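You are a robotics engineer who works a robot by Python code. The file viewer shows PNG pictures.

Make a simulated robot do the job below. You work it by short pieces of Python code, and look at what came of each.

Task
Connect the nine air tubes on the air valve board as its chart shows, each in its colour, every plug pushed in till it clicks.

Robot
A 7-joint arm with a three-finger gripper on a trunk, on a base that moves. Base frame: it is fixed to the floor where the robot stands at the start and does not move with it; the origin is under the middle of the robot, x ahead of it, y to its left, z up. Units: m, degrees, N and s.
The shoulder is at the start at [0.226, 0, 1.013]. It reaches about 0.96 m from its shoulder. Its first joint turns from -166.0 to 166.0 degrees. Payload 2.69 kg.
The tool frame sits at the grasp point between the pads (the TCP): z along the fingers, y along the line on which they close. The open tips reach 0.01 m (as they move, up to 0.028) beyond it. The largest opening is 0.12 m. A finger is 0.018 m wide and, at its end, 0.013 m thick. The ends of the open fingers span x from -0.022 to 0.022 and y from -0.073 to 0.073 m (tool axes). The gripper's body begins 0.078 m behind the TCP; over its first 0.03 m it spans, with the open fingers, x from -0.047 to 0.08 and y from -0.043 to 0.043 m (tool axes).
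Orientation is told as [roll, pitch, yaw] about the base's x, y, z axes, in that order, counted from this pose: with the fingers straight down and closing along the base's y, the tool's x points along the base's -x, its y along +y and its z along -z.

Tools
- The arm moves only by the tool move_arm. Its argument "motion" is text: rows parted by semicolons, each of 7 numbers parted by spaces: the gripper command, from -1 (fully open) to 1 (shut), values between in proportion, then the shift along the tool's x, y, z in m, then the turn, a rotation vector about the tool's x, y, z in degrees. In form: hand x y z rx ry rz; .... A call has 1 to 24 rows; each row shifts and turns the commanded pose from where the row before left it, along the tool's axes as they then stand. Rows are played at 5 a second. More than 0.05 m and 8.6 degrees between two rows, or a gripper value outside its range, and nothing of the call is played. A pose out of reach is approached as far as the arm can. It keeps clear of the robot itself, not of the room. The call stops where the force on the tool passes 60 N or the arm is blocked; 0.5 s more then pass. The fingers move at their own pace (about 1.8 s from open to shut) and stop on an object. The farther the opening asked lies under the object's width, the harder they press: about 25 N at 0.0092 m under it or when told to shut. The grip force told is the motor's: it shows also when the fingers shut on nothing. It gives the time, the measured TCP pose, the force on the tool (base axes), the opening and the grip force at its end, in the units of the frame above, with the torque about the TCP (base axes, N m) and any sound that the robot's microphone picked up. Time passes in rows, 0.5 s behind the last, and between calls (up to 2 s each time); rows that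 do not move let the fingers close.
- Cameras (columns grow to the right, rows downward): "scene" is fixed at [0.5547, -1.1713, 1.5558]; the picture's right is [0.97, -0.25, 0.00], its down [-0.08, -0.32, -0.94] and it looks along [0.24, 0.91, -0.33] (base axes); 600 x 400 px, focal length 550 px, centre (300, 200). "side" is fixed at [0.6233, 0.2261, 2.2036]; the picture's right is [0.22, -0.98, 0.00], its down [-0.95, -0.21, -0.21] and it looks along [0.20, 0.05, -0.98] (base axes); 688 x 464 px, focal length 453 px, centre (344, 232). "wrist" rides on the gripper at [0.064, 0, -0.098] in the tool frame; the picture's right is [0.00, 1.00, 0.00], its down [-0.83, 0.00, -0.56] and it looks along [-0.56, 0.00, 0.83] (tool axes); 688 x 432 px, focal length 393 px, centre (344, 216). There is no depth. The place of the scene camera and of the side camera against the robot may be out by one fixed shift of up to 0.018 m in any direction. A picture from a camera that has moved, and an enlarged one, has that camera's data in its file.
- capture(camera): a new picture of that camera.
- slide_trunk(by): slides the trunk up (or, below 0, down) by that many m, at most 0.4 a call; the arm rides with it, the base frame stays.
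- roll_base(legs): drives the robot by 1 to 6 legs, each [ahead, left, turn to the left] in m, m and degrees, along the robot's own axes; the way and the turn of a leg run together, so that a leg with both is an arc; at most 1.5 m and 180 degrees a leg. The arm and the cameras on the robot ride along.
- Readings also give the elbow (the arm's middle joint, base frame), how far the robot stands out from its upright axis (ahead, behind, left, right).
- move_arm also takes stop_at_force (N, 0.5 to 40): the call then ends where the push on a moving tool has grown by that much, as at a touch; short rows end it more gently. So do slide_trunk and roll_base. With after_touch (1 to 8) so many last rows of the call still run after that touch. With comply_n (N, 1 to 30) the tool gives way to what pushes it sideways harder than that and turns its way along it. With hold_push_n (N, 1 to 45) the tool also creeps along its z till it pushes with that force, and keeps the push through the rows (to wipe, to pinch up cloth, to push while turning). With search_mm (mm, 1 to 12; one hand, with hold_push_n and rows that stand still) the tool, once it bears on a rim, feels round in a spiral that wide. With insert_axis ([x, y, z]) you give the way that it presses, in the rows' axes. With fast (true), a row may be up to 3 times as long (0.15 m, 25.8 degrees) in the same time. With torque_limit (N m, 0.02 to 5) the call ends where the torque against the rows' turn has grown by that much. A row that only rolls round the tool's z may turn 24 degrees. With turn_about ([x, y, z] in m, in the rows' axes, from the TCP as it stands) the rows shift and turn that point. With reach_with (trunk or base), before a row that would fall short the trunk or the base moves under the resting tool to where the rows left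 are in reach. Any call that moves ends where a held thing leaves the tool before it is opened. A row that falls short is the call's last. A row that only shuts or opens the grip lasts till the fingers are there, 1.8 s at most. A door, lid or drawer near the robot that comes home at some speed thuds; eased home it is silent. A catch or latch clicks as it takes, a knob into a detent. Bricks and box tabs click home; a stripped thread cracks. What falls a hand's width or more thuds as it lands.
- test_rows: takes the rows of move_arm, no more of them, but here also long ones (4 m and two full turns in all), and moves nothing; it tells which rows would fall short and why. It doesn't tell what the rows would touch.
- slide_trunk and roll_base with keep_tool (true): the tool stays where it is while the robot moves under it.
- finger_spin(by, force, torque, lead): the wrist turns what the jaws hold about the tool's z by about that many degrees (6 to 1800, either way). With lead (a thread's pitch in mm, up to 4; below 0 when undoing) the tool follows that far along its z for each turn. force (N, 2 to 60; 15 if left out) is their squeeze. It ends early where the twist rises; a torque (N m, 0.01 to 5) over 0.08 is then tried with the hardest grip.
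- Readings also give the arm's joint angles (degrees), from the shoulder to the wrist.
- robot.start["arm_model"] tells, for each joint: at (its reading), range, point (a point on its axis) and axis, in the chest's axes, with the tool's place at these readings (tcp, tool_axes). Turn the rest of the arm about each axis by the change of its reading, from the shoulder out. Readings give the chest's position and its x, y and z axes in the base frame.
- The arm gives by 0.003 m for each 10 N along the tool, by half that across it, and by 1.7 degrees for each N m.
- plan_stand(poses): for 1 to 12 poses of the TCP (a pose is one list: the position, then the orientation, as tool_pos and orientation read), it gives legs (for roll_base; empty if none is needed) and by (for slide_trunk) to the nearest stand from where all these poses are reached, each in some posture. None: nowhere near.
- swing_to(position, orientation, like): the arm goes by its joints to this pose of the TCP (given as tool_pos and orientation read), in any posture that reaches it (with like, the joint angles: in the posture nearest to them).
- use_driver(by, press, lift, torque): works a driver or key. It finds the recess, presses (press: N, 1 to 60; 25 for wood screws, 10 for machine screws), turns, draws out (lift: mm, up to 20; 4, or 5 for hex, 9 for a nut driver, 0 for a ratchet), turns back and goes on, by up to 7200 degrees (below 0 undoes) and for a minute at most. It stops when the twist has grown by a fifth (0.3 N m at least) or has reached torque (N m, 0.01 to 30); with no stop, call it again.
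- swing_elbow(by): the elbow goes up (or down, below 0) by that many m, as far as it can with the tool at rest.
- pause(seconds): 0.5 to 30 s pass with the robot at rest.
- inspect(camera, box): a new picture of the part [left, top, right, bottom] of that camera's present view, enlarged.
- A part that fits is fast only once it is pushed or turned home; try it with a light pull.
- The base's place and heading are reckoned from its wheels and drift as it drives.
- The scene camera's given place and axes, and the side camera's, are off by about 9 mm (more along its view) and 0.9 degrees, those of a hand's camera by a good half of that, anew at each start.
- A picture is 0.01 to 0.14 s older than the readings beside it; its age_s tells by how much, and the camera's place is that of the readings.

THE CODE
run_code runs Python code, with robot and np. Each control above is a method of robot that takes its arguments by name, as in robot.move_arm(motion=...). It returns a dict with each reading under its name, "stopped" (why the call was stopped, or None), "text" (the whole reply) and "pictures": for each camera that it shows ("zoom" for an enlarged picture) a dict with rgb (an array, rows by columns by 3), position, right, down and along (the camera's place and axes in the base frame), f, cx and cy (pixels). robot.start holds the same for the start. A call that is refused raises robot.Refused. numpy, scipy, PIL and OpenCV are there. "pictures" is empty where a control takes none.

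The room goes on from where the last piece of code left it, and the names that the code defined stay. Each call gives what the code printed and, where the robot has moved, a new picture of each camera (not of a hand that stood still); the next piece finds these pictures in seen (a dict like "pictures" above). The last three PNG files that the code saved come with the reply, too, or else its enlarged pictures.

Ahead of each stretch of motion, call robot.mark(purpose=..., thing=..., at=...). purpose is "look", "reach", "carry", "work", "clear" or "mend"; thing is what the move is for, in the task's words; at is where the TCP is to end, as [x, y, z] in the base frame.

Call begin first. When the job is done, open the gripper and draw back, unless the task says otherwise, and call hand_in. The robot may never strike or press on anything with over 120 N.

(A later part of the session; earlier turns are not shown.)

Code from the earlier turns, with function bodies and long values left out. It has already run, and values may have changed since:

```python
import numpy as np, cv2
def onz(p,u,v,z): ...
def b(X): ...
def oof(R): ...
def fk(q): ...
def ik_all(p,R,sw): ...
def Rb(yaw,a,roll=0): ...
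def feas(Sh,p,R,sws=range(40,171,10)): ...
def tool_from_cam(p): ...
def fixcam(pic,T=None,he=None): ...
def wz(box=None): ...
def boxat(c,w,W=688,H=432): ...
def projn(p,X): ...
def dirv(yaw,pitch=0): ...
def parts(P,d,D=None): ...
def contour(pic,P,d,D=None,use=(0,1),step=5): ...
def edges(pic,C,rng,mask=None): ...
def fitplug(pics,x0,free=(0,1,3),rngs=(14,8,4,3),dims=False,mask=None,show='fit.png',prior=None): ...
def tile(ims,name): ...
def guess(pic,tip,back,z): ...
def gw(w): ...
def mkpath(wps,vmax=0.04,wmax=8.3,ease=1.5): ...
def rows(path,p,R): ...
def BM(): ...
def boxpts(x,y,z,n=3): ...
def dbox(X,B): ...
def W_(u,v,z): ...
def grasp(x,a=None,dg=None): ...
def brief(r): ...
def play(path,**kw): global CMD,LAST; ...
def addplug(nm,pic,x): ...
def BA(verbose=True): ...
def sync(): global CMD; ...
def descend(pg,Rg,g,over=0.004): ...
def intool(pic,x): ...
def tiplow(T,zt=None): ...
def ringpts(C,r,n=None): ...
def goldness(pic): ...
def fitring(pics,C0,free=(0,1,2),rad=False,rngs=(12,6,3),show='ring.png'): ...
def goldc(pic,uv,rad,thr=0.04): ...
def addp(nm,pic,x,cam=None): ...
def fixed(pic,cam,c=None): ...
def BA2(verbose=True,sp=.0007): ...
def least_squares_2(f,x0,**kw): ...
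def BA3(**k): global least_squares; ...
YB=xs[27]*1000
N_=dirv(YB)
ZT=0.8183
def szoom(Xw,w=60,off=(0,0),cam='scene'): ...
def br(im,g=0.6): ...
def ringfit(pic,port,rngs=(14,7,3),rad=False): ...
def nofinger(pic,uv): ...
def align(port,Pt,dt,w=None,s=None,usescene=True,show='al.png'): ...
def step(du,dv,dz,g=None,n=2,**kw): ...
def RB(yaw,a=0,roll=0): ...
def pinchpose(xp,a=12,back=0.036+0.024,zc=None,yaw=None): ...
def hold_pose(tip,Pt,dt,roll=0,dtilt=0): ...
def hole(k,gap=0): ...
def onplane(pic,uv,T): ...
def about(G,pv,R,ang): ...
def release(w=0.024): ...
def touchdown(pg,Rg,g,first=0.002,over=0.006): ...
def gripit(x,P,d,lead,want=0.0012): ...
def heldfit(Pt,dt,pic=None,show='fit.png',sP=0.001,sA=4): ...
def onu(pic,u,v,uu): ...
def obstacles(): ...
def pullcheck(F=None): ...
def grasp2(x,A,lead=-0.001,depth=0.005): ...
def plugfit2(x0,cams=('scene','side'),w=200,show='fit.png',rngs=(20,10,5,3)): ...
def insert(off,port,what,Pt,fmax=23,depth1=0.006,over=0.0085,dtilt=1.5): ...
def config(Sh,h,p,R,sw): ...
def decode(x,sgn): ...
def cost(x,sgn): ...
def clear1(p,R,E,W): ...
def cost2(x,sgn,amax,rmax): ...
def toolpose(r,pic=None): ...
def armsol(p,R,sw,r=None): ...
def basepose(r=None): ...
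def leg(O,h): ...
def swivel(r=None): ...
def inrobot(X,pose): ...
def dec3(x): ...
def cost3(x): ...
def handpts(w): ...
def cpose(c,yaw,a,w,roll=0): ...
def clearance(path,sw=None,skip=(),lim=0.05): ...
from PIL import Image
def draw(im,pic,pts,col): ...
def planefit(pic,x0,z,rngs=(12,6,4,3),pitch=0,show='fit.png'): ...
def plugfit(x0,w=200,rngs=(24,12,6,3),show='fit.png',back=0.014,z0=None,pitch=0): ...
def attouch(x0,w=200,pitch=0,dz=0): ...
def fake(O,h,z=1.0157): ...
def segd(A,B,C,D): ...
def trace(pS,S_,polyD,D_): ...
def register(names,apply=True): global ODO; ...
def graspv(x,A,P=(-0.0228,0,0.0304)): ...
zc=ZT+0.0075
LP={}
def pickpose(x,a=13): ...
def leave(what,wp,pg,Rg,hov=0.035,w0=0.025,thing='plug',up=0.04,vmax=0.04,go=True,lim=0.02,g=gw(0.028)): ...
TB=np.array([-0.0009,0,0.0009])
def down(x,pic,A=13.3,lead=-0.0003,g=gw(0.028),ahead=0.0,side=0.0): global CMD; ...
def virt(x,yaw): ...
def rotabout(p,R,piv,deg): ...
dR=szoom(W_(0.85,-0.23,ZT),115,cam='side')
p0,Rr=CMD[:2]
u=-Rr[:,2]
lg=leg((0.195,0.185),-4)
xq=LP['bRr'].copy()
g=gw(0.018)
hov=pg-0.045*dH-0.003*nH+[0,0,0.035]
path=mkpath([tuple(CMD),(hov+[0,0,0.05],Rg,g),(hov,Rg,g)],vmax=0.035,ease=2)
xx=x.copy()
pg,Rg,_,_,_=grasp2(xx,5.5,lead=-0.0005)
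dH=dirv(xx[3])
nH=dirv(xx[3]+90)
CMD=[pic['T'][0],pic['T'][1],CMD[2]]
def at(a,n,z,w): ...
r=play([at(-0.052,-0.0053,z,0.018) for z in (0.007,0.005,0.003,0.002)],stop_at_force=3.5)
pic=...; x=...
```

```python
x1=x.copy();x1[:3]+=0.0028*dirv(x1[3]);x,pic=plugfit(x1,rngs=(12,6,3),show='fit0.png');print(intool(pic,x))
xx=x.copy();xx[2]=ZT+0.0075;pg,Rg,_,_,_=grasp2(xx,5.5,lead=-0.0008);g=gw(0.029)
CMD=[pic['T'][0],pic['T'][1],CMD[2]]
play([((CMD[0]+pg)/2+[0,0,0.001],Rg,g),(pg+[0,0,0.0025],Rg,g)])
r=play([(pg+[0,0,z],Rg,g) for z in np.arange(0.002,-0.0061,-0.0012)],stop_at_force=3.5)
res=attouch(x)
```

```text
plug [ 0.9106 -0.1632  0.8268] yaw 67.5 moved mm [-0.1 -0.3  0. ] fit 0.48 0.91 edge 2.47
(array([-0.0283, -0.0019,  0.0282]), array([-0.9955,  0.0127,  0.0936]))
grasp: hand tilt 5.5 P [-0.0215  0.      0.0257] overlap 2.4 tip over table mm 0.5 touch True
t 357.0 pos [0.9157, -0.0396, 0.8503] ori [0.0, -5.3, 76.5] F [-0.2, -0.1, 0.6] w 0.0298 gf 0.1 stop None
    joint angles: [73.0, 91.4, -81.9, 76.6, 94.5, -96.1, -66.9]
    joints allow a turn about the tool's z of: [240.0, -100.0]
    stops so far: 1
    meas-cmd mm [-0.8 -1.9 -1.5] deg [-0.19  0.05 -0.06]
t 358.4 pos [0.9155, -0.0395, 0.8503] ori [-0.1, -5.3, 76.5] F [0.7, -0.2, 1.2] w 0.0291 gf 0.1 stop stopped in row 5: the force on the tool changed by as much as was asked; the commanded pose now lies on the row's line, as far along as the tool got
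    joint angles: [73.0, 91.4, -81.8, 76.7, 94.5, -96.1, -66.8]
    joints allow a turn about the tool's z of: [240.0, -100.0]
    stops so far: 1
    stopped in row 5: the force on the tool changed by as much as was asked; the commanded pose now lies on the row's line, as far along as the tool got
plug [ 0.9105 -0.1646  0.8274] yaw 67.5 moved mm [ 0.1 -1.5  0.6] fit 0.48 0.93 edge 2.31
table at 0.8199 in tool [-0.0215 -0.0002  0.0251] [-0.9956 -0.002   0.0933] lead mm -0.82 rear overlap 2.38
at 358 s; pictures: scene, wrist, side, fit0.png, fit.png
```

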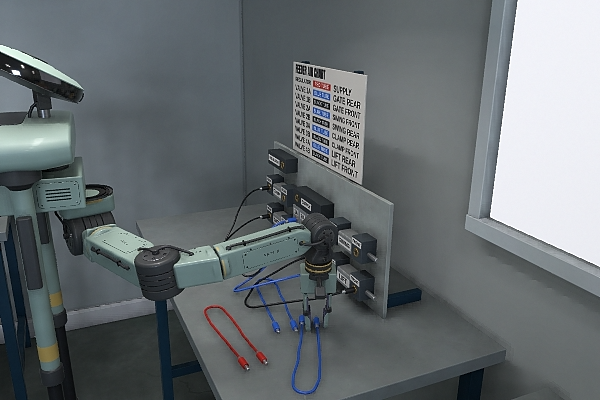

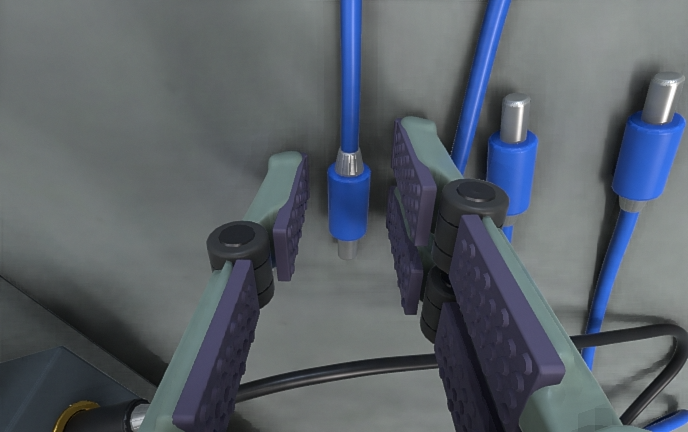

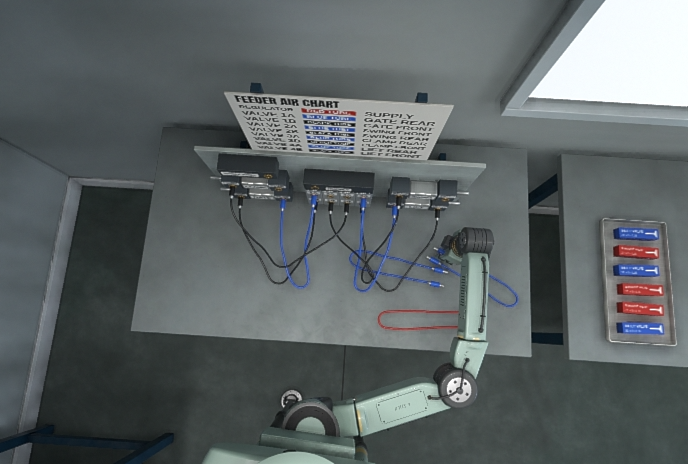

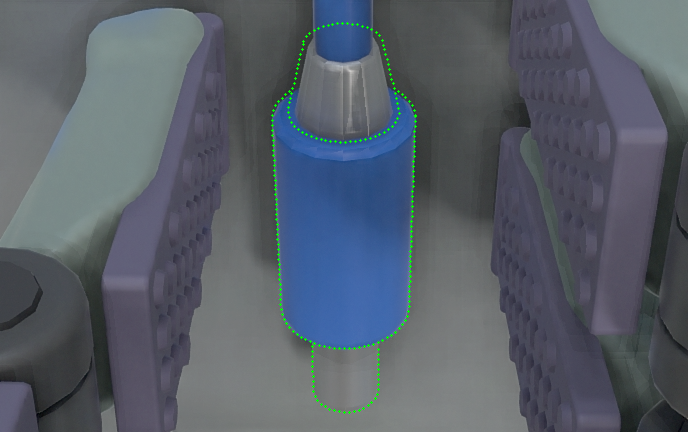

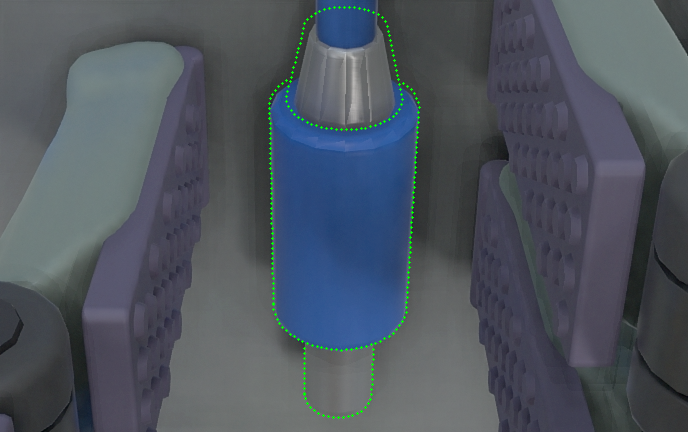

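```python
Pt,dt=gripit(*res,want=-0.0008);Pt=Pt+0.5*TB
Pv,dv,_=heldfit(Pt,dt)
pH,RH=hold_pose(hole('3A',0.007),Pt,dt)
robot.mark(purpose='carry',thing='blue tube plug',at=list(map(float,pH)))
p0,Rr,_=CMD
A=(W_(0.81,-0.20,1.405),RB(55,58),1)
p1=mkpath([tuple(CMD),(p0+[0,0,0.04]-0.005*dH,Rr,1),(W_(0.87,-0.22,1.12),RB(62,25),1),A],vmax=0.03,wmax=5,ease=2.5)
B=(W_(0.745,0.10,1.41),RB(55,58),1);C=(W_(0.74,0.40,1.40),RB(55,56),1)
p2=mkpath([A,B,C],vmax=0.032,ease=1.5)
print(len(p1),len(p2))
t1=robot.test_rows(motion=';'.join(rows(p1,*CMD[:2])))['text'];print(t1)
t2=robot.test_rows(motion=';'.join(rows([p1[len(p1)//2],p1[-1]]+p2,*CMD[:2])))['text'];print(t2)
if 'every row is in reach' in t1 and 'every row is in reach' in t2:
    play(p1);print(swivel());heldfit(Pv,dv,show='fit2.png')
```

```text
t 359.1 pos [0.9155, -0.0395, 0.8502] ori [-0.1, -5.3, 76.5] F [0.3, -0.1, 0.2] w 0.0138 gf 24.4 stop None
    mean force: [-0.12, -0.17, 0.13]
    joint angles: [73.0, 91.4, -81.8, 76.7, 94.5, -96.1, -66.8]
    joints allow a turn about the tool's z of: [240.0, -100.0]
    stops so far: 1
    meas-cmd mm [-1.  -0.5 -0.2] deg [-0.04  0.04 -0.21]
held: P [-0.0225 -0.0001  0.0263] d [-0.9948 -0.005   0.1017] tilt 5.8 rear [0.0053 0.     0.0234] fit 0.52 0.84
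22 21
would fall short: row 13, 14, 15, 16, 17, 18, 19, 20, 21, 22 (row 13: joint 2, 6 at its end (1 is at the shoulder); short by 0.014 m and 2.0 degrees; no clear posture reaches the last pose from here; it does with the base 0.141 m ahead and -0.141 to the left; with reach_with the robot looks for a place from which the rows are in reach)
would fall short: row 2, 3, 4, 5, 6, 7, 8, 9, 10, 11, 12, 13, 14, 15, 16, 17, 18, 19, 20, 21, 22, 23 (row 2: joint 2, 6 at its end (1 is at the shoulder); short by 0.235 m and 27.0 degrees; another posture of the arm reaches the last pose; with reach_with the robot looks for a place from which the rows are in reach)
at 359 s; pictures: scene, wrist, side, fit.png
```

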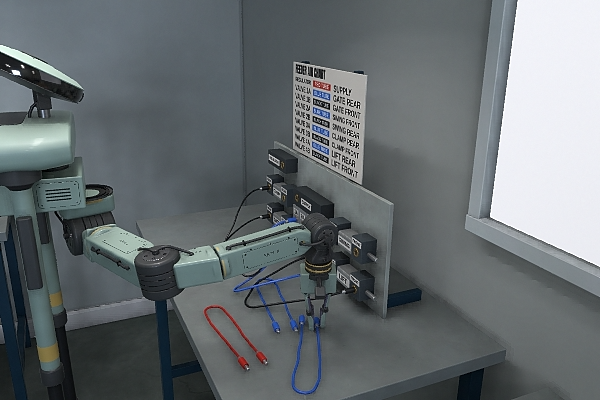

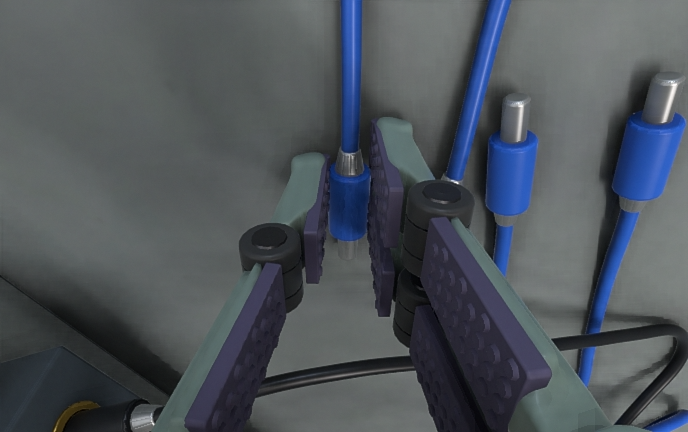

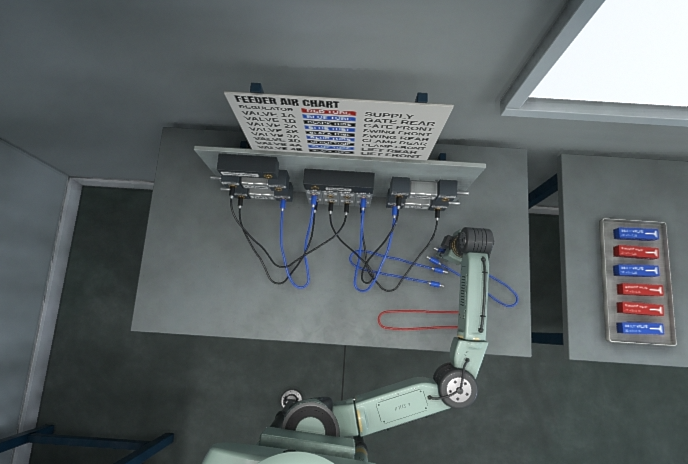

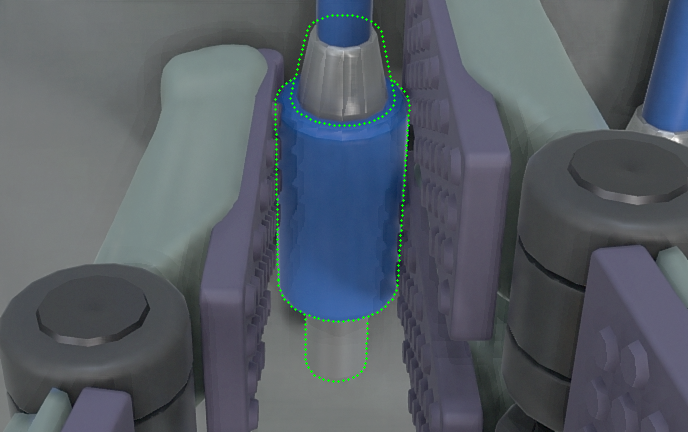

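```python
def feas(p,R,sws=(20,30,40,50,60,70,80,90,100,110)):
    o=[]
    for sw in sws:
        s_=armsol(p,R,sw)
        if s_:
            q=s_[0]
            if q[1]<121 and q[5]>-112 and 12<q[3]<143 and abs(q[0])<150: o.append(sw)
    return o
for c in [(0.87,-0.2,1.12),(0.84,-0.18,1.22),(0.82,-0.16,1.32),(0.80,-0.12,1.40),(0.77,0.0,1.41),(0.75,0.15,1.41),(0.74,0.3,1.41),(0.74,0.4,1.40)]:
    print(c)
    for a in (25,40,55,65):
        print('   tilt',a,[(y,(lambda f:(f[0],f[-1]))(feas(W_(*c),RB(y,a)))) for y in (-20,0,20,40,60) if feas(W_(*c),RB(y,a))])
```

```text
(0.87, -0.2, 1.12)
   tilt 25 [(-20, (60, 100)), (0, (60, 100)), (20, (60, 100)), (40, (70, 100)), (60, (90, 100))]
   tilt 40 [(-20, (40, 100)), (0, (40, 100)), (20, (40, 100)), (40, (40, 100)), (60, (70, 110))]
   tilt 55 [(-20, (20, 100)), (0, (20, 100)), (20, (20, 100)), (40, (20, 110)), (60, (50, 110))]
   tilt 65 [(-20, (20, 110)), (0, (20, 110)), (20, (20, 110)), (40, (20, 110)), (60, (40, 110))]
(0.84, -0.18, 1.22)
   tilt 25 [(-20, (70, 80)), (0, (70, 80)), (20, (70, 80)), (40, (80, 80))]
   tilt 40 [(-20, (50, 90)), (0, (40, 90)), (20, (40, 90)), (40, (60, 90))]
   tilt 55 [(-20, (30, 90)), (0, (20, 90)), (20, (20, 90)), (40, (30, 90)), (60, (70, 100))]
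   tilt 65 [(-20, (20, 100)), (0, (20, 100)), (20, (20, 100)), (40, (20, 100)), (60, (50, 100))]
(0.82, -0.16, 1.32)
   tilt 25 []
   tilt 40 [(-20, (60, 70)), (0, (50, 70)), (20, (50, 60))]
   tilt 55 [(-20, (40, 80)), (0, (30, 80)), (20, (20, 80)), (40, (40, 70))]
   tilt 65 [(-20, (30, 90)), (0, (20, 90)), (20, (20, 80)), (40, (20, 80))]
(0.8, -0.12, 1.4)
   tilt 25 []
   tilt 40 []
   tilt 55 [(-20, (50, 60)), (0, (30, 60)), (20, (30, 50))]
   tilt 65 [(-20, (30, 70)), (0, (20, 70)), (20, (20, 70)), (40, (20, 60))]
(0.77, 0.0, 1.41)
   tilt 25 []
   tilt 40 []
   tilt 55 [(0, (40, 50)), (20, (30, 50)), (40, (30, 50))]
   tilt 65 [(-20, (60, 60)), (0, (30, 70)), (20, (20, 70)), (40, (20, 70)), (60, (20, 60))]
(0.75, 0.15, 1.41)
   tilt 25 []
   tilt 40 []
   tilt 55 [(20, (40, 40)), (40, (30, 50)), (60, (20, 50))]
   tilt 65 [(20, (30, 60)), (40, (20, 70)), (60, (20, 70))]
(0.74, 0.3, 1.41)
   tilt 25 []
   tilt 40 []
   tilt 55 [(60, (30, 50))]
   tilt 65 [(40, (40, 60)), (60, (20, 70))]
(0.74, 0.4, 1.4)
   tilt 25 []
   tilt 40 []
   tilt 55 [(60, (40, 60))]
   tilt 65 [(40, (60, 70)), (60, (30, 70))]
at 359 s; pictures: none, as the robot has not moved
```

```python
A=(W_(0.79,-0.13,1.41),RB(20,63),1)
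p1=mkpath([tuple(CMD),(p0+[0,0,0.04]-0.005*dH,Rr,1),(W_(0.87,-0.215,1.10),RB(60,28),1),(W_(0.83,-0.19,1.25),RB(42,49),1),A],vmax=0.03,wmax=5.5,ease=2.5)
B=(W_(0.755,0.12,1.41),RB(40,64),1);C=(W_(0.735,0.39,1.40),RB(62,62),1)
p2=mkpath([A,B,C],vmax=0.032,ease=1.5)
print(len(p1),len(p2))
t1=robot.test_rows(motion=';'.join(rows(p1[:24],*CMD[:2])))['text'];print(t1)
t2=robot.test_rows(motion=';'.join(rows(p1[3::4]+[p1[-1]]+p2[1::2]+[p2[-1]],*CMD[:2])))['text'];print(t2)
if 'every row is in reach' in t1 and 'every row is in reach' in t2:
    play(p1);print(swivel());heldfit(Pv,dv,show='fit2.png')
    sq=szoom(W_(0.8,-0.12,0.95),200);Image.fromarray(br(sq['rgb'])).save('b.png')
```

```text
22 18
every row is in reach
every row is in reach
t 364.3 pos [0.7985, -0.0043, 1.4115] ori [0.3, -63.0, 28.5] F [0.2, -0.3, -0.9] w 0.0138 gf 24.1 stop None
    joint angles: [81.0, 113.4, -24.1, 62.5, 111.7, -97.6, -10.8]
    joints allow a turn about the tool's z of: [0.0, -160.0]
    stops so far: 1
    meas-cmd mm [ 0.8 -3.6  1.5] deg [ 0.12  0.07 -0.28]
36.29912338917823
held: P [-0.0222 -0.0001  0.0263] d [-0.9902  0.0019  0.1394] tilt 8.0 rear [ 0.0056 -0.0001  0.0224] fit 0.38 0.81
at 366 s; pictures: scene, wrist, side, fit2.png, b.png
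```

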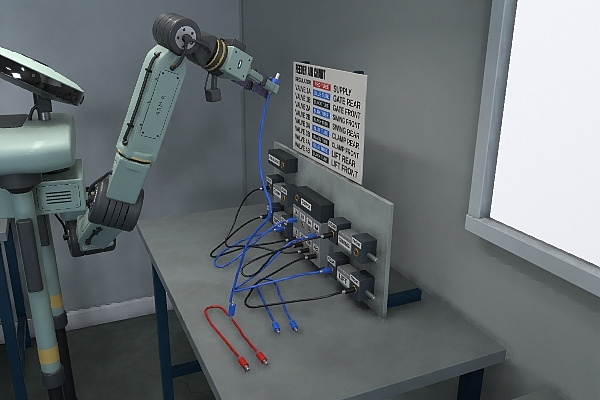

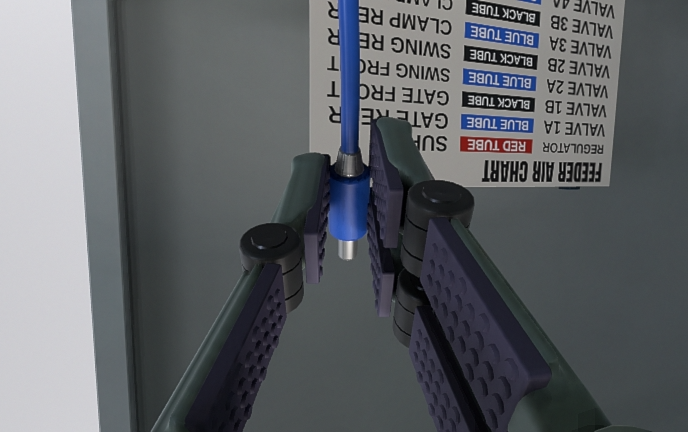

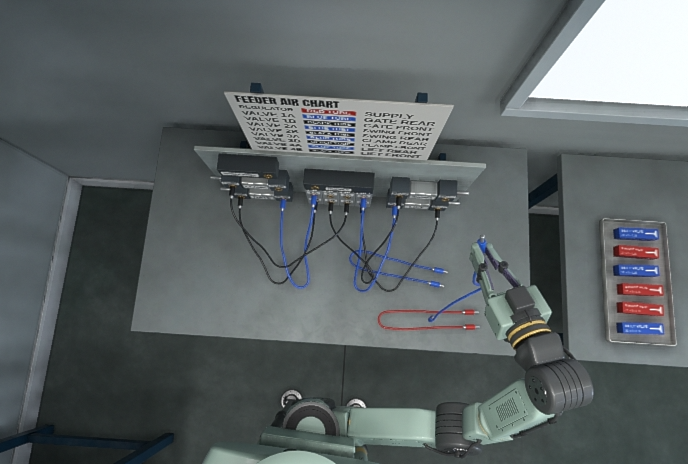

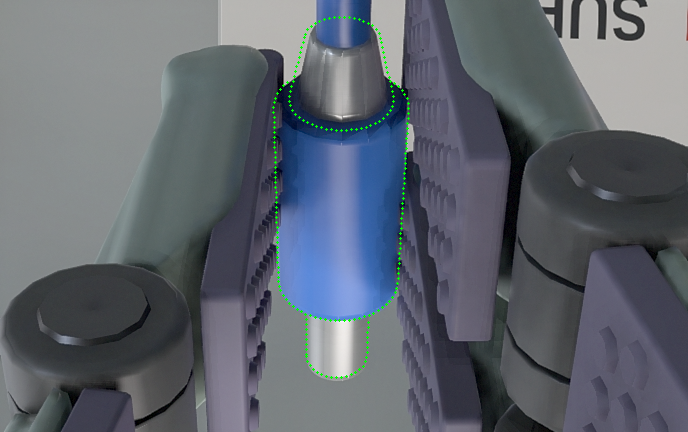

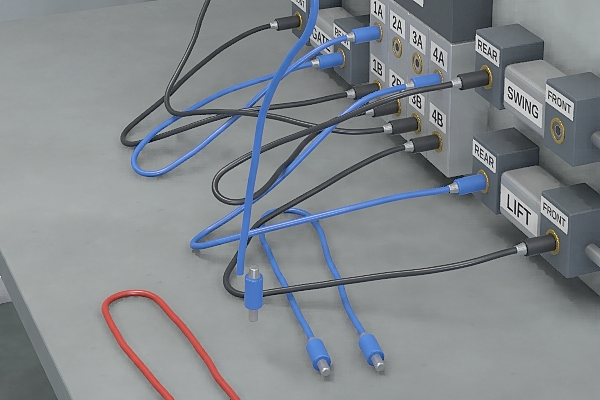

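```python
LAST=robot.pause(seconds=4)
C=(W_(0.73,0.38,1.40),RB(62,62),1);Dd=(W_(0.73,0.385,1.345),RB(62,57),1)
p2=mkpath([tuple(CMD),B,C],vmax=0.03,ease=1.5)+mkpath([C,Dd],vmax=0.014,ease=1)
print(len(p2));play(p2)
sq=szoom(W_(0.75,0.3,0.95),200);Image.fromarray(br(sq['rgb'])).save('b.png')
```

```text
24
t 377.0 pos [0.66, 0.4981, 1.3479] ori [0.2, -57.1, 70.7] F [0.1, -0.2, -0.3] w 0.0138 gf 24.7 stop None
    joint angles: [35.8, 115.2, -25.5, 100.7, 112.4, -87.4, 26.9]
    joints allow a turn about the tool's z of: [150.0, -200.0]
    stops so far: 1
    meas-cmd mm [ 2.5 -0.3  2.9] deg [ 0.13  0.07 -0.18]
at 377 s; pictures: scene, wrist, side, b.png
```

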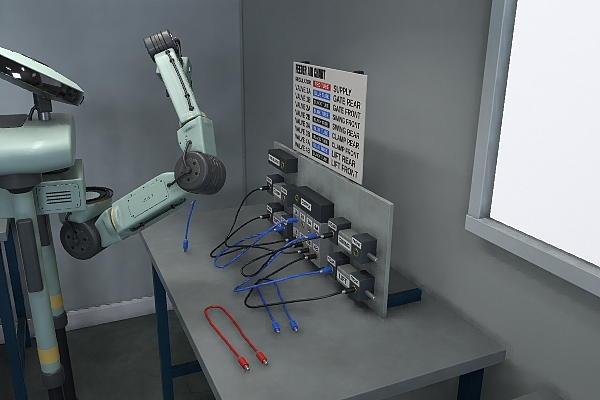

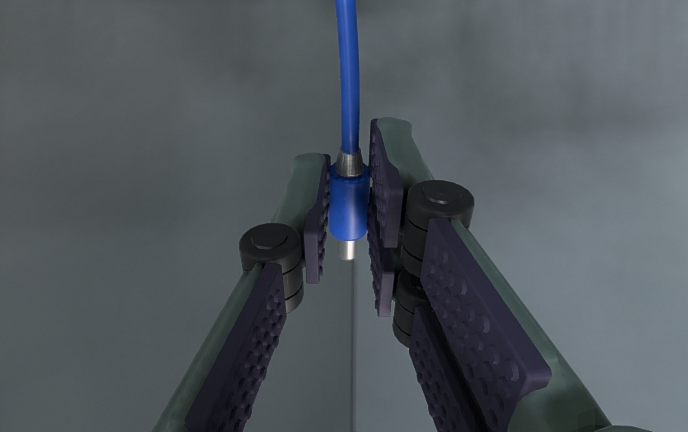

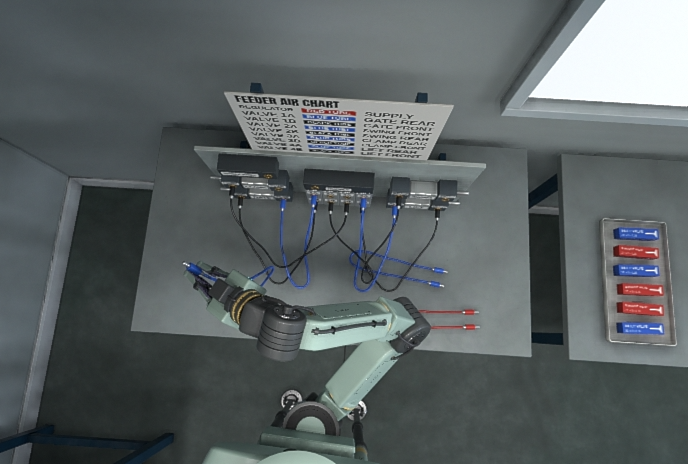

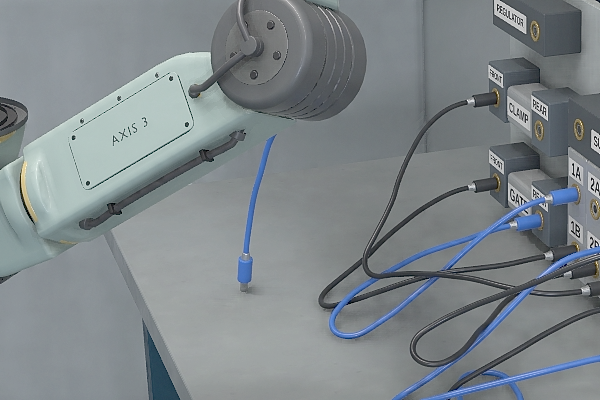

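```python
print('tip',b(onz(sq,244,291,ZT+0.001)))
path=mkpath([tuple(CMD),(W_(0.745,0.23,1.255),RB(45,46),1),(W_(0.83,0.135,1.09),RB(15,22),1),(pH-0.025*N_+[0,0,0.006],RH,1)],vmax=0.026,wmax=5.5,ease=2)
t1=robot.test_rows(motion=';'.join(rows(path[:24],*CMD[:2])))['text'];print(t1,len(path))
if 'every row is in reach' in t1:
    play(path);print(swivel());Pv,dv,_=heldfit(Pv,dv,show='fit2.png')
    sq=szoom(W_(0.83,0.25,0.88),170);Image.fromarray(br(sq['rgb'])).save('b.png')
```

```text
tip [0.7054 0.3949 0.8193]
every row is in reach 24
t 382.4 pos [0.9206, 0.2789, 0.9752] ori [0.2, -5.4, 8.8] F [0.2, 0.2, -0.2] w 0.0138 gf 24.9 stop None
    joint angles: [49.1, 104.2, -74.4, 91.7, 101.7, -100.5, 42.3]
    joints allow a turn about the tool's z of: [130.0, -210.0]
    stops so far: 1
    meas-cmd mm [ 1.2 -0.2  1.6] deg [ 0.2  -0.02 -0.23]
89.65910225161828
held: P [-0.023  -0.      0.0269] d [-0.9958 -0.0017  0.0918] tilt 5.3 rear [0.0049 0.     0.0243] fit 0.48 0.79
at 383 s; pictures: scene, wrist, side, fit2.png, b.png
```

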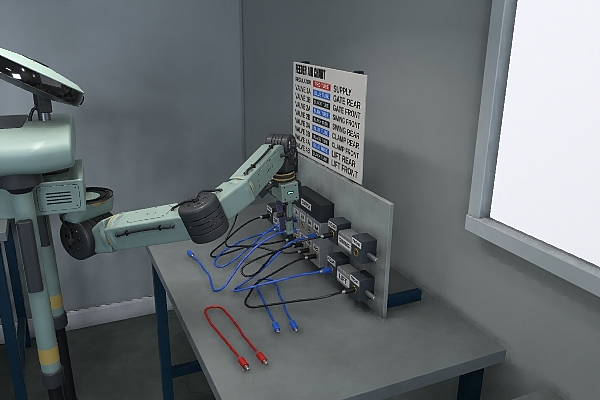

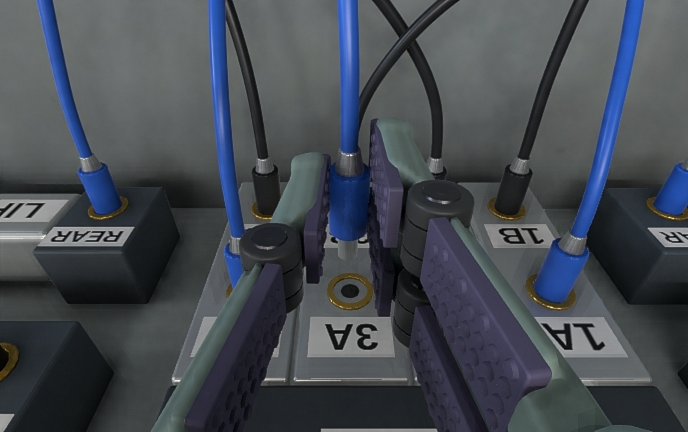

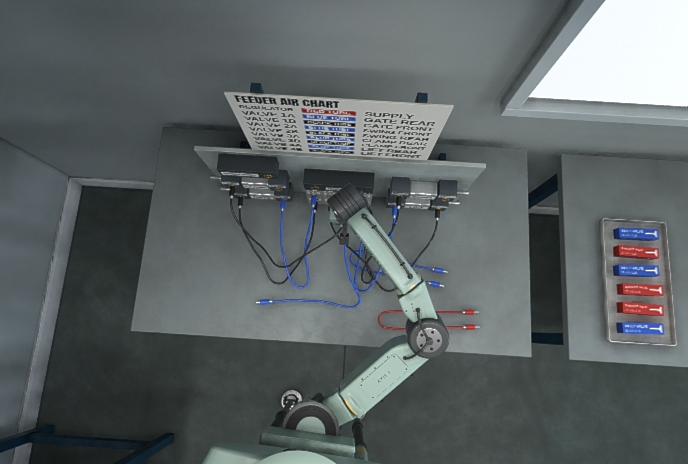

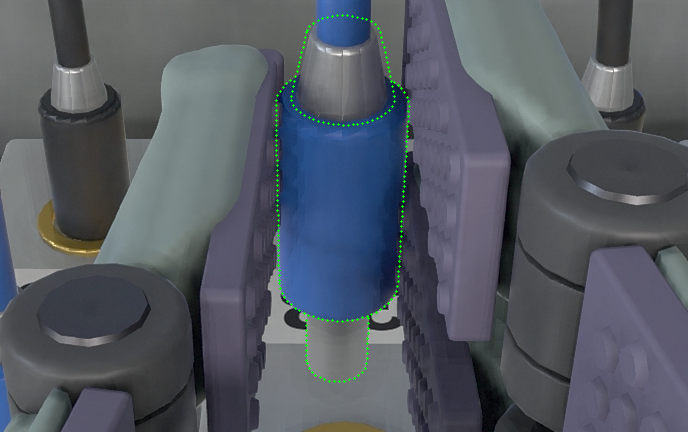

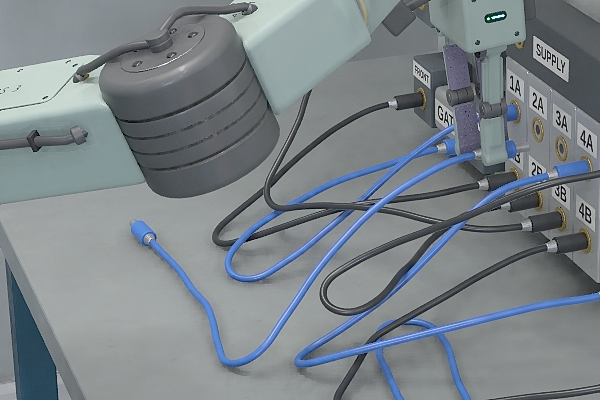

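```python
dt=np.array([dv[0],0,dv[2]]);pH,RH=hold_pose(hole('3A',0.007),Pt,dt)
play(mkpath([tuple(CMD),(pH,RH,1)],vmax=0.012,ease=1.5))
off,x,Pn,dn=align('3A',Pt,dt)
```

```text
t 384.0 pos [0.9467, 0.2823, 0.9677] ori [0.3, -5.3, 8.9] F [-0.6, -0.5, -0.3] w 0.0138 gf 24.8 stop None
    joint angles: [45.9, 104.0, -76.6, 86.3, 100.2, -99.7, 39.4]
    joints allow a turn about the tool's z of: [140.0, -210.0]
    stops so far: 1
    meas-cmd mm [ 2.6 -0.8  0.1] deg [ 0.3   0.01 -0.12]
 ring off mm [ 0.81 -0.09] 66 0.46
 ring off mm [ 0.61 -0.48] 87 0.46
tip - hole mm (in,left,up) [-6.19 -1.81  0.65] yaw 0.4 pitch -0.5 fit 0.47 0.91 | held [-0.0213 -0.0002  0.0248] [-0.9949  0.0064  0.1006]
at 384 s; pictures: scene, wrist, side, al.png
```

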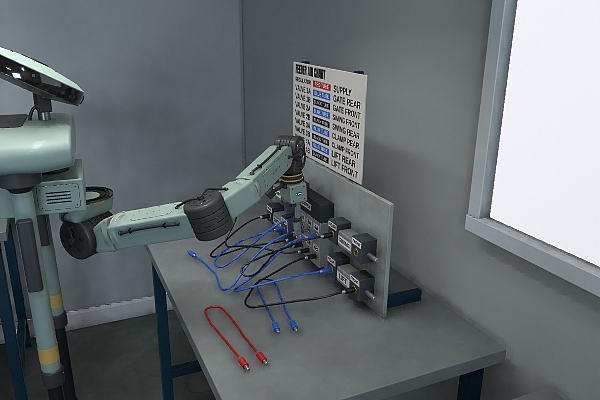

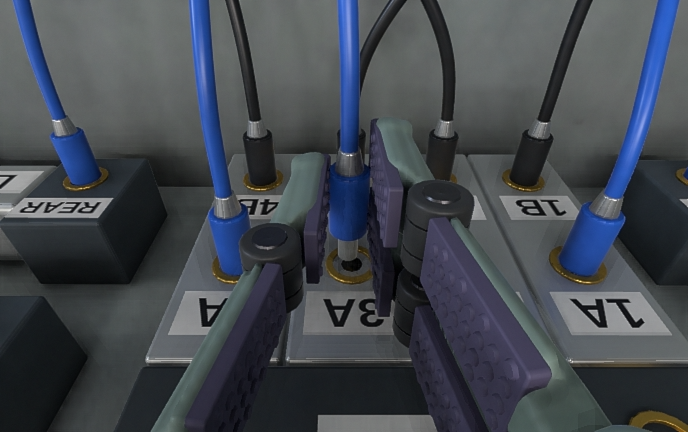

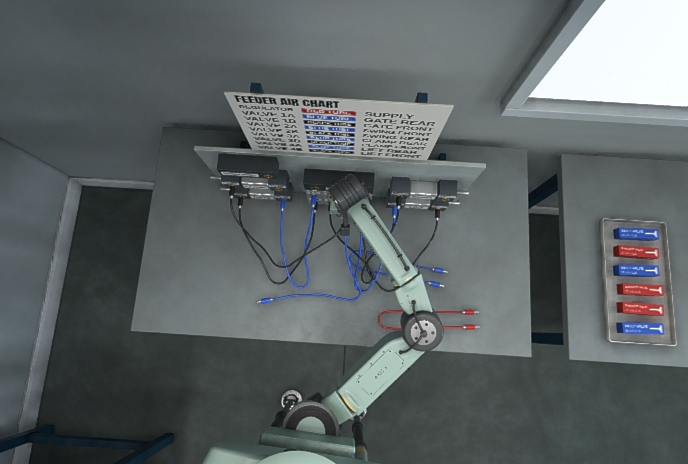

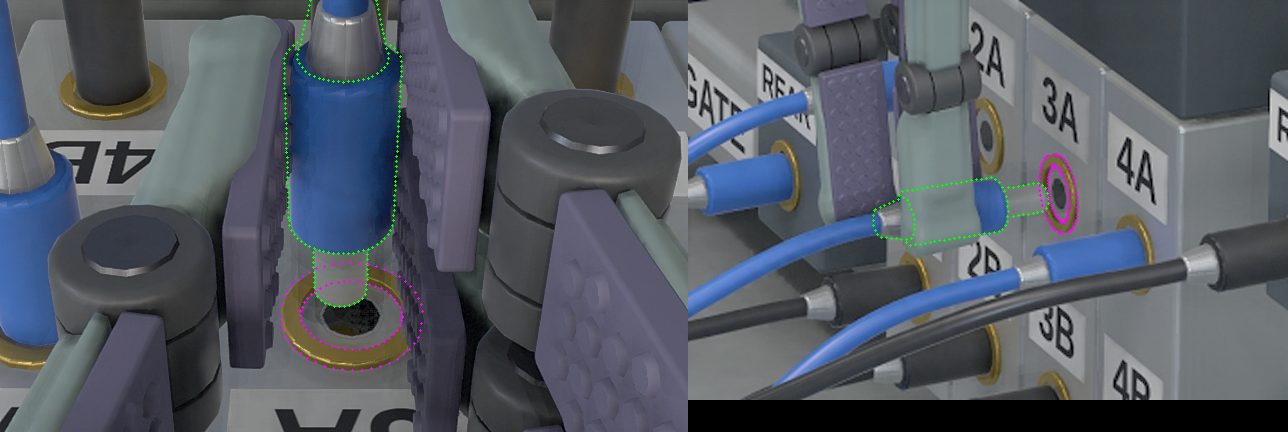

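```python
def pullcheck(F=None):
    F=-(np.array(LAST['contact_force'])@N_) if F is None else F
    p0,Rr=CMD[:2];d=max(F,0)*0.00038+0.0032
    return play([(p0-N_*s,Rr,1) for s in (0.4*d,0.8*d,d,d,d)])
r,ok=insert(off,'3A','blue tube into VALVE 3A',Pn)
print(ok)
if ok:
    r=pullcheck();print('pull',np.array(r['contact_force'])@N_)
s=szoom(hole('3A',0.02),55);w=wz(boxat((349,215),200));tile([br(w['rgb']),br(s['rgb'])],'a.png')
dq=szoom(W_(0.76,0.3,ZT),130,cam='side');Image.fromarray(br(dq['rgb'])).save('c.png')
```

```text
t 385.7 pos [0.9547, 0.2858, 0.9679] ori [0.2, -5.2, 8.8] F [-4.4, -2.0, 0.7] w 0.0138 gf 24.6 stop None
    joint angles: [44.2, 103.8, -77.0, 83.6, 99.7, -100.0, 38.5]
    joints allow a turn about the tool's z of: [140.0, -210.0]
    stops so far: 1
    meas-cmd mm [-2.9 -0.2  0.9] deg [-0.1   0.01 -0.25]
t 387.5 pos [0.9651, 0.2876, 0.9678] ori [0.2, -5.3, 9.0] F [-23.7, -3.9, -1.3] w 0.0138 gf 25.2 stop None
    joint angles: [42.6, 103.5, -77.3, 81.0, 98.8, -100.1, 37.0]
    joints allow a turn about the tool's z of: [140.0, -210.0]
    heard: snap
    stops so far: 1
    meas-cmd mm [-8.2 -0.9  1.4] deg [-0.32  1.39 -0.04]
went [0.0175 0.0061 0.0001] gap was 0.006193319658949532 torque [-0.11, 0.56, 0.01]
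True
t 388.6 pos [0.9649, 0.2881, 0.9678] ori [0.5, -7.2, 8.7] F [12.4, 1.0, -1.6] w 0.0138 gf 24.5 stop None
    mean force: [10.89, 0.66, -1.01]
    joint angles: [44.2, 103.3, -76.5, 84.0, 97.8, -98.6, 38.6]
    joints allow a turn about the tool's z of: [140.0, -210.0]
    stops so far: 1
    meas-cmd mm [3.8 1.5 1.4] deg [ 0.27 -0.44 -0.3 ]
pull 12.4029599334316
at 389 s; pictures: scene, wrist, side, a.png, c.png
```

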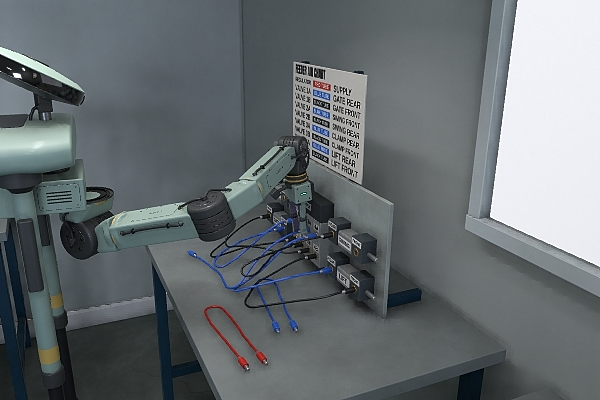

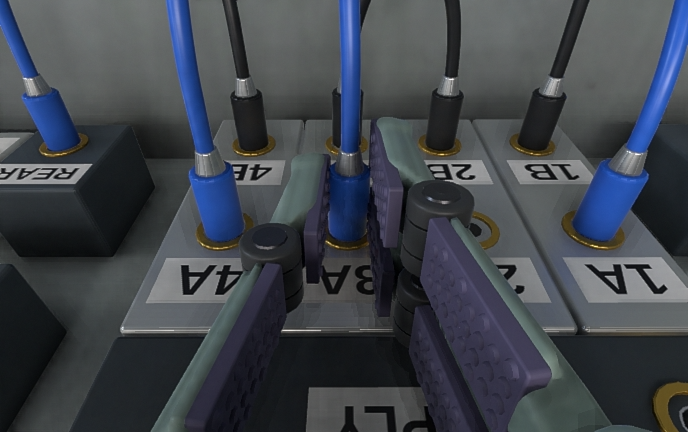

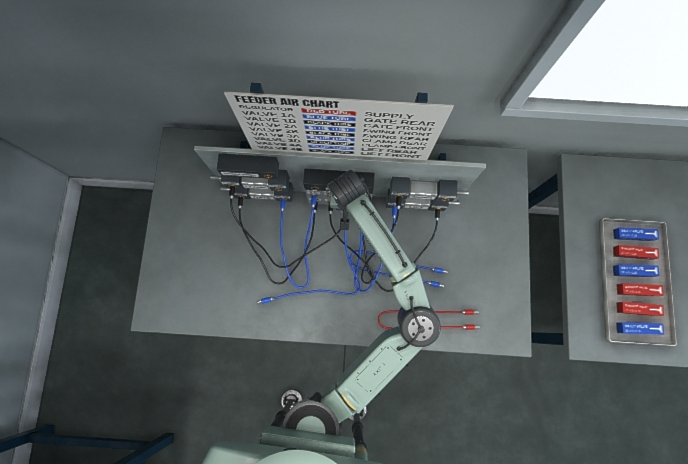

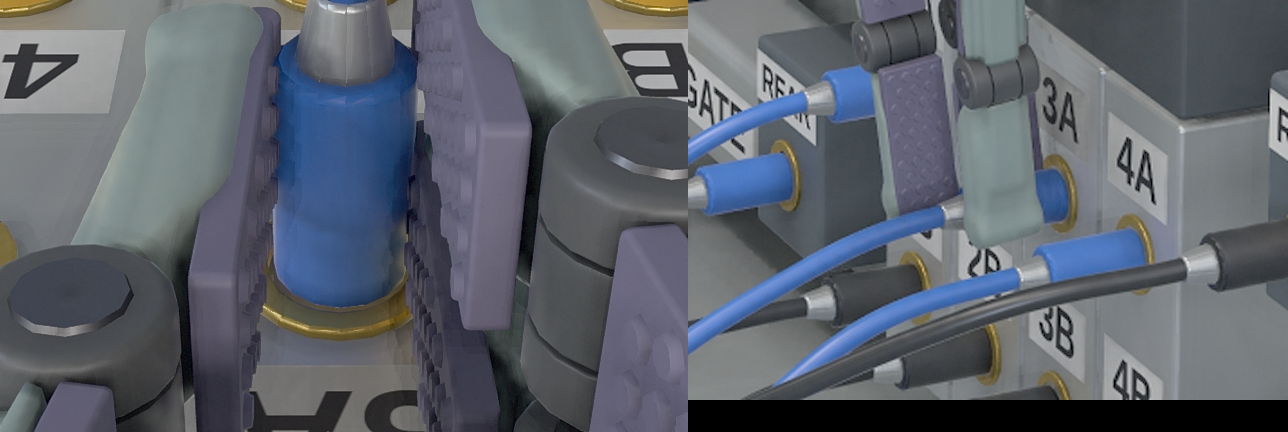

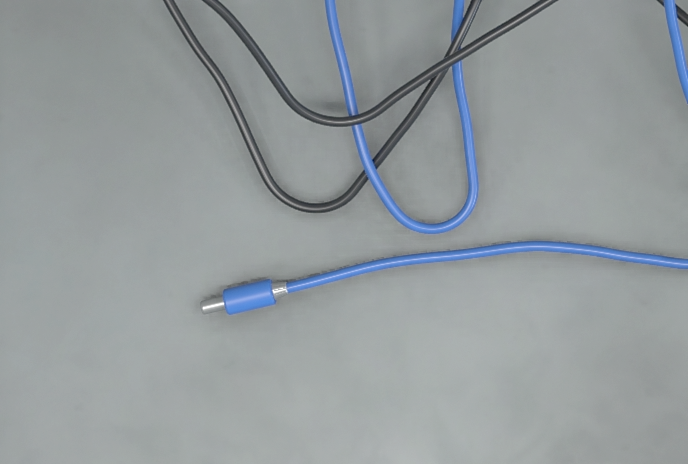

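```python
xq,e,g_=fitplug([dq],guess(dq,(201,307),(274,291),zc),free=(0,1,3),rngs=(8,5,3),show=None);xq=xq[:5];print(b(xq[:3]),xq[3]-YB,e,g_)
pg,Rg,_,_,_=grasp2(xq,13.3,lead=-0.0005);g=gw(0.028)
path=leave('blue tube plug in VALVE 3A',[(W_(0.85,0.24,1.02),RB(55,10),g),(pg+[0,0,0.08],Rg,g)],pg,Rg,thing='blue tube plug')
x,pic=plugfit(xq)
```

```text
[0.7181 0.3663 0.8258] 102.32683819421229 0.7315080321548685 0.8055555555555556
grasp: hand tilt 13.3 P [-0.0207  0.      0.0316] overlap 2.5 tip over table mm 0.7 touch True
t 390.2 pos [0.965, 0.2882, 0.9678] ori [0.4, -7.2, 8.8] F [0.3, -0.4, 0.1] w 0.0252 gf 0.0 stop None
    mean force: [-0.38, -0.26, 0.07]
    joint angles: [44.1, 103.2, -76.5, 83.7, 97.7, -98.7, 38.5]
    joints allow a turn about the tool's z of: [140.0, -210.0]
    stops so far: 1
    meas-cmd mm [0.7 0.4 1. ] deg [ 0.01 -0.02 -0.03]
clear {'fing': (0.001, 'valve', 0), 'link': (0.008, 'valve', 0), 'body': (0.016, 'valve', 0), 'box': (0.019, 'valve', 0)}
q min [  43.   93.  -79.   83.   98. -101.  -14.] max [ 51. 106. -62. 134. 117. -82.  39.]
t 394.0 pos [0.6543, 0.4514, 0.8877] ori [0.7, -13.4, 111.2] F [0.0, 0.2, -0.1] w 0.028 gf 0.0 stop None
    joint angles: [40.8, 88.9, -70.2, 133.1, 106.4, -92.1, -11.6]
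    joints allow a turn about the tool's z of: [200.0, -160.0]
    stops so far: 1
    meas-cmd mm [-4.4 -1.2  0.9] deg [-0.15  0.67 -0.01]
plug [0.7169 0.3638 0.8268] yaw 107.2 moved mm [-0.9 -2.7  1. ] fit 0.01 0.9 edge 2.4
at 394 s; pictures: scene, wrist, side, fit.png
```

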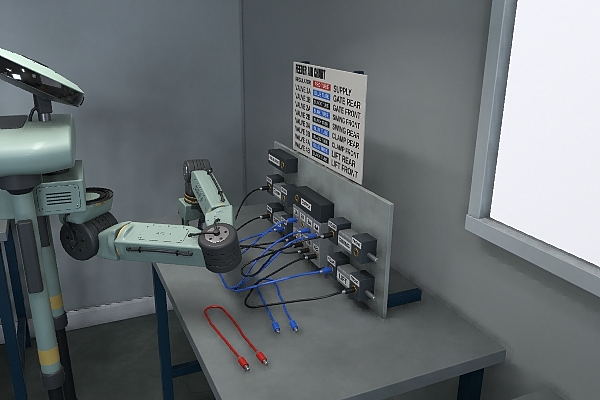

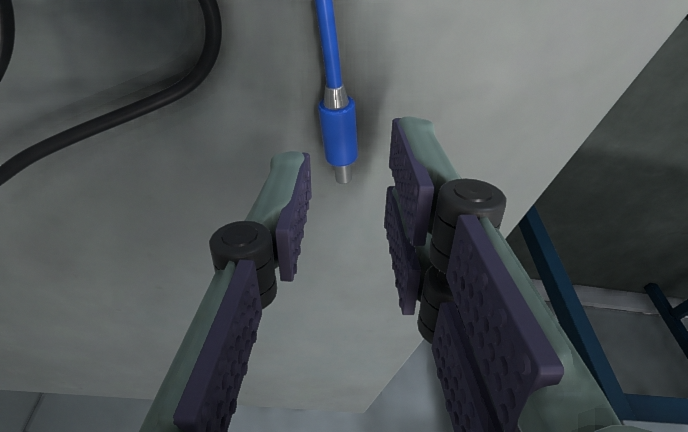

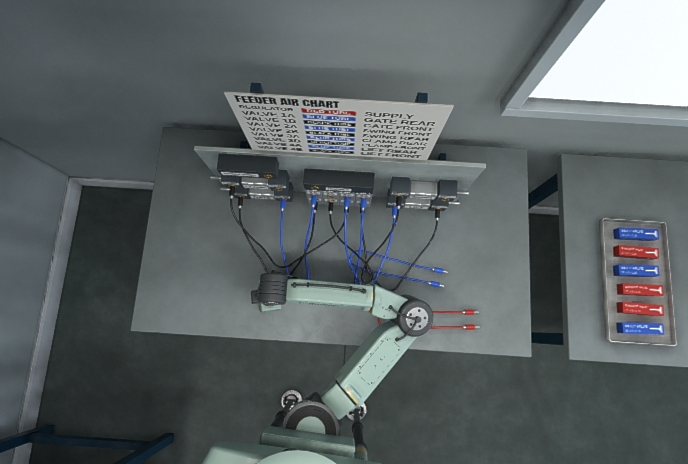

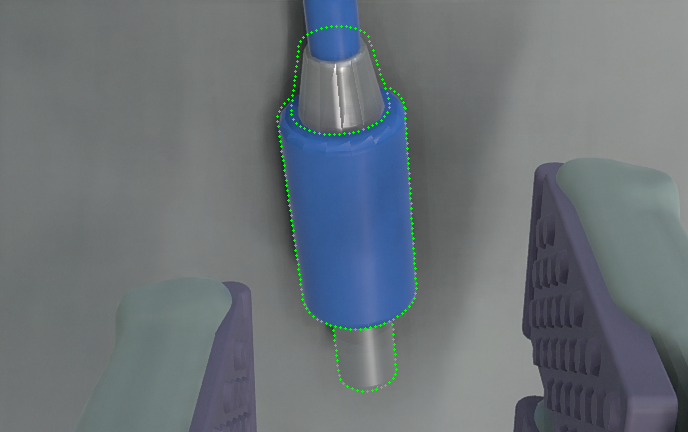

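```python
res=down(x,pic,A=13.3,lead=-0.0008);print(b(np.array(LAST['elbow'])))
```

```text
grasp: hand tilt 13.3 P [-0.0205  0.      0.0316] overlap 2.8 tip over table mm 0.7 touch True
t 395.0 pos [0.6606, 0.4517, 0.857] ori [-0.1, -13.1, 116.0] F [-0.7, -0.9, -0.3] w 0.028 gf 0.2 stop None
    joint angles: [41.7, 85.1, -75.5, 133.7, 100.6, -91.3, -18.0]
    joints allow a turn about the tool's z of: [200.0, -150.0]
    stops so far: 1
    meas-cmd mm [0.8 0.6 0.7] deg [-0.14 -0.18 -0.28]
t 396.8 pos [0.6587, 0.451, 0.8523] ori [-0.1, -13.0, 116.0] F [-0.6, 0.5, 0.8] w 0.028 gf 0.1 stop stopped in row 7: the force on the tool changed by as much as was asked; the commanded pose now lies on the row's line, as far along as the tool got
    joint angles: [41.8, 84.7, -76.3, 134.0, 99.7, -91.1, -18.0]
    joints allow a turn about the tool's z of: [200.0, -150.0]
    stops so far: 1
    stopped in row 7: the force on the tool changed by as much as was asked; the commanded pose now lies on the row's line, as far along as the tool got
plug [0.716  0.3643 0.8266] yaw 107.2 moved mm [-0.9  0.4 -0.2] fit 0.48 0.85 edge 2.39
table at 0.8191 in tool [-0.021  -0.      0.0308] [-0.9743  0.0022  0.2252] lead mm -0.42 rear overlap 2.25
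vis (array([-0.0216, -0.0001,  0.0317]), array([-0.9717, -0.0004,  0.236 ])) 0.47 0.92
[ 0.693  -0.0592  0.9951]
at 397 s; pictures: scene, wrist, side, fit.png, fit2.png
```

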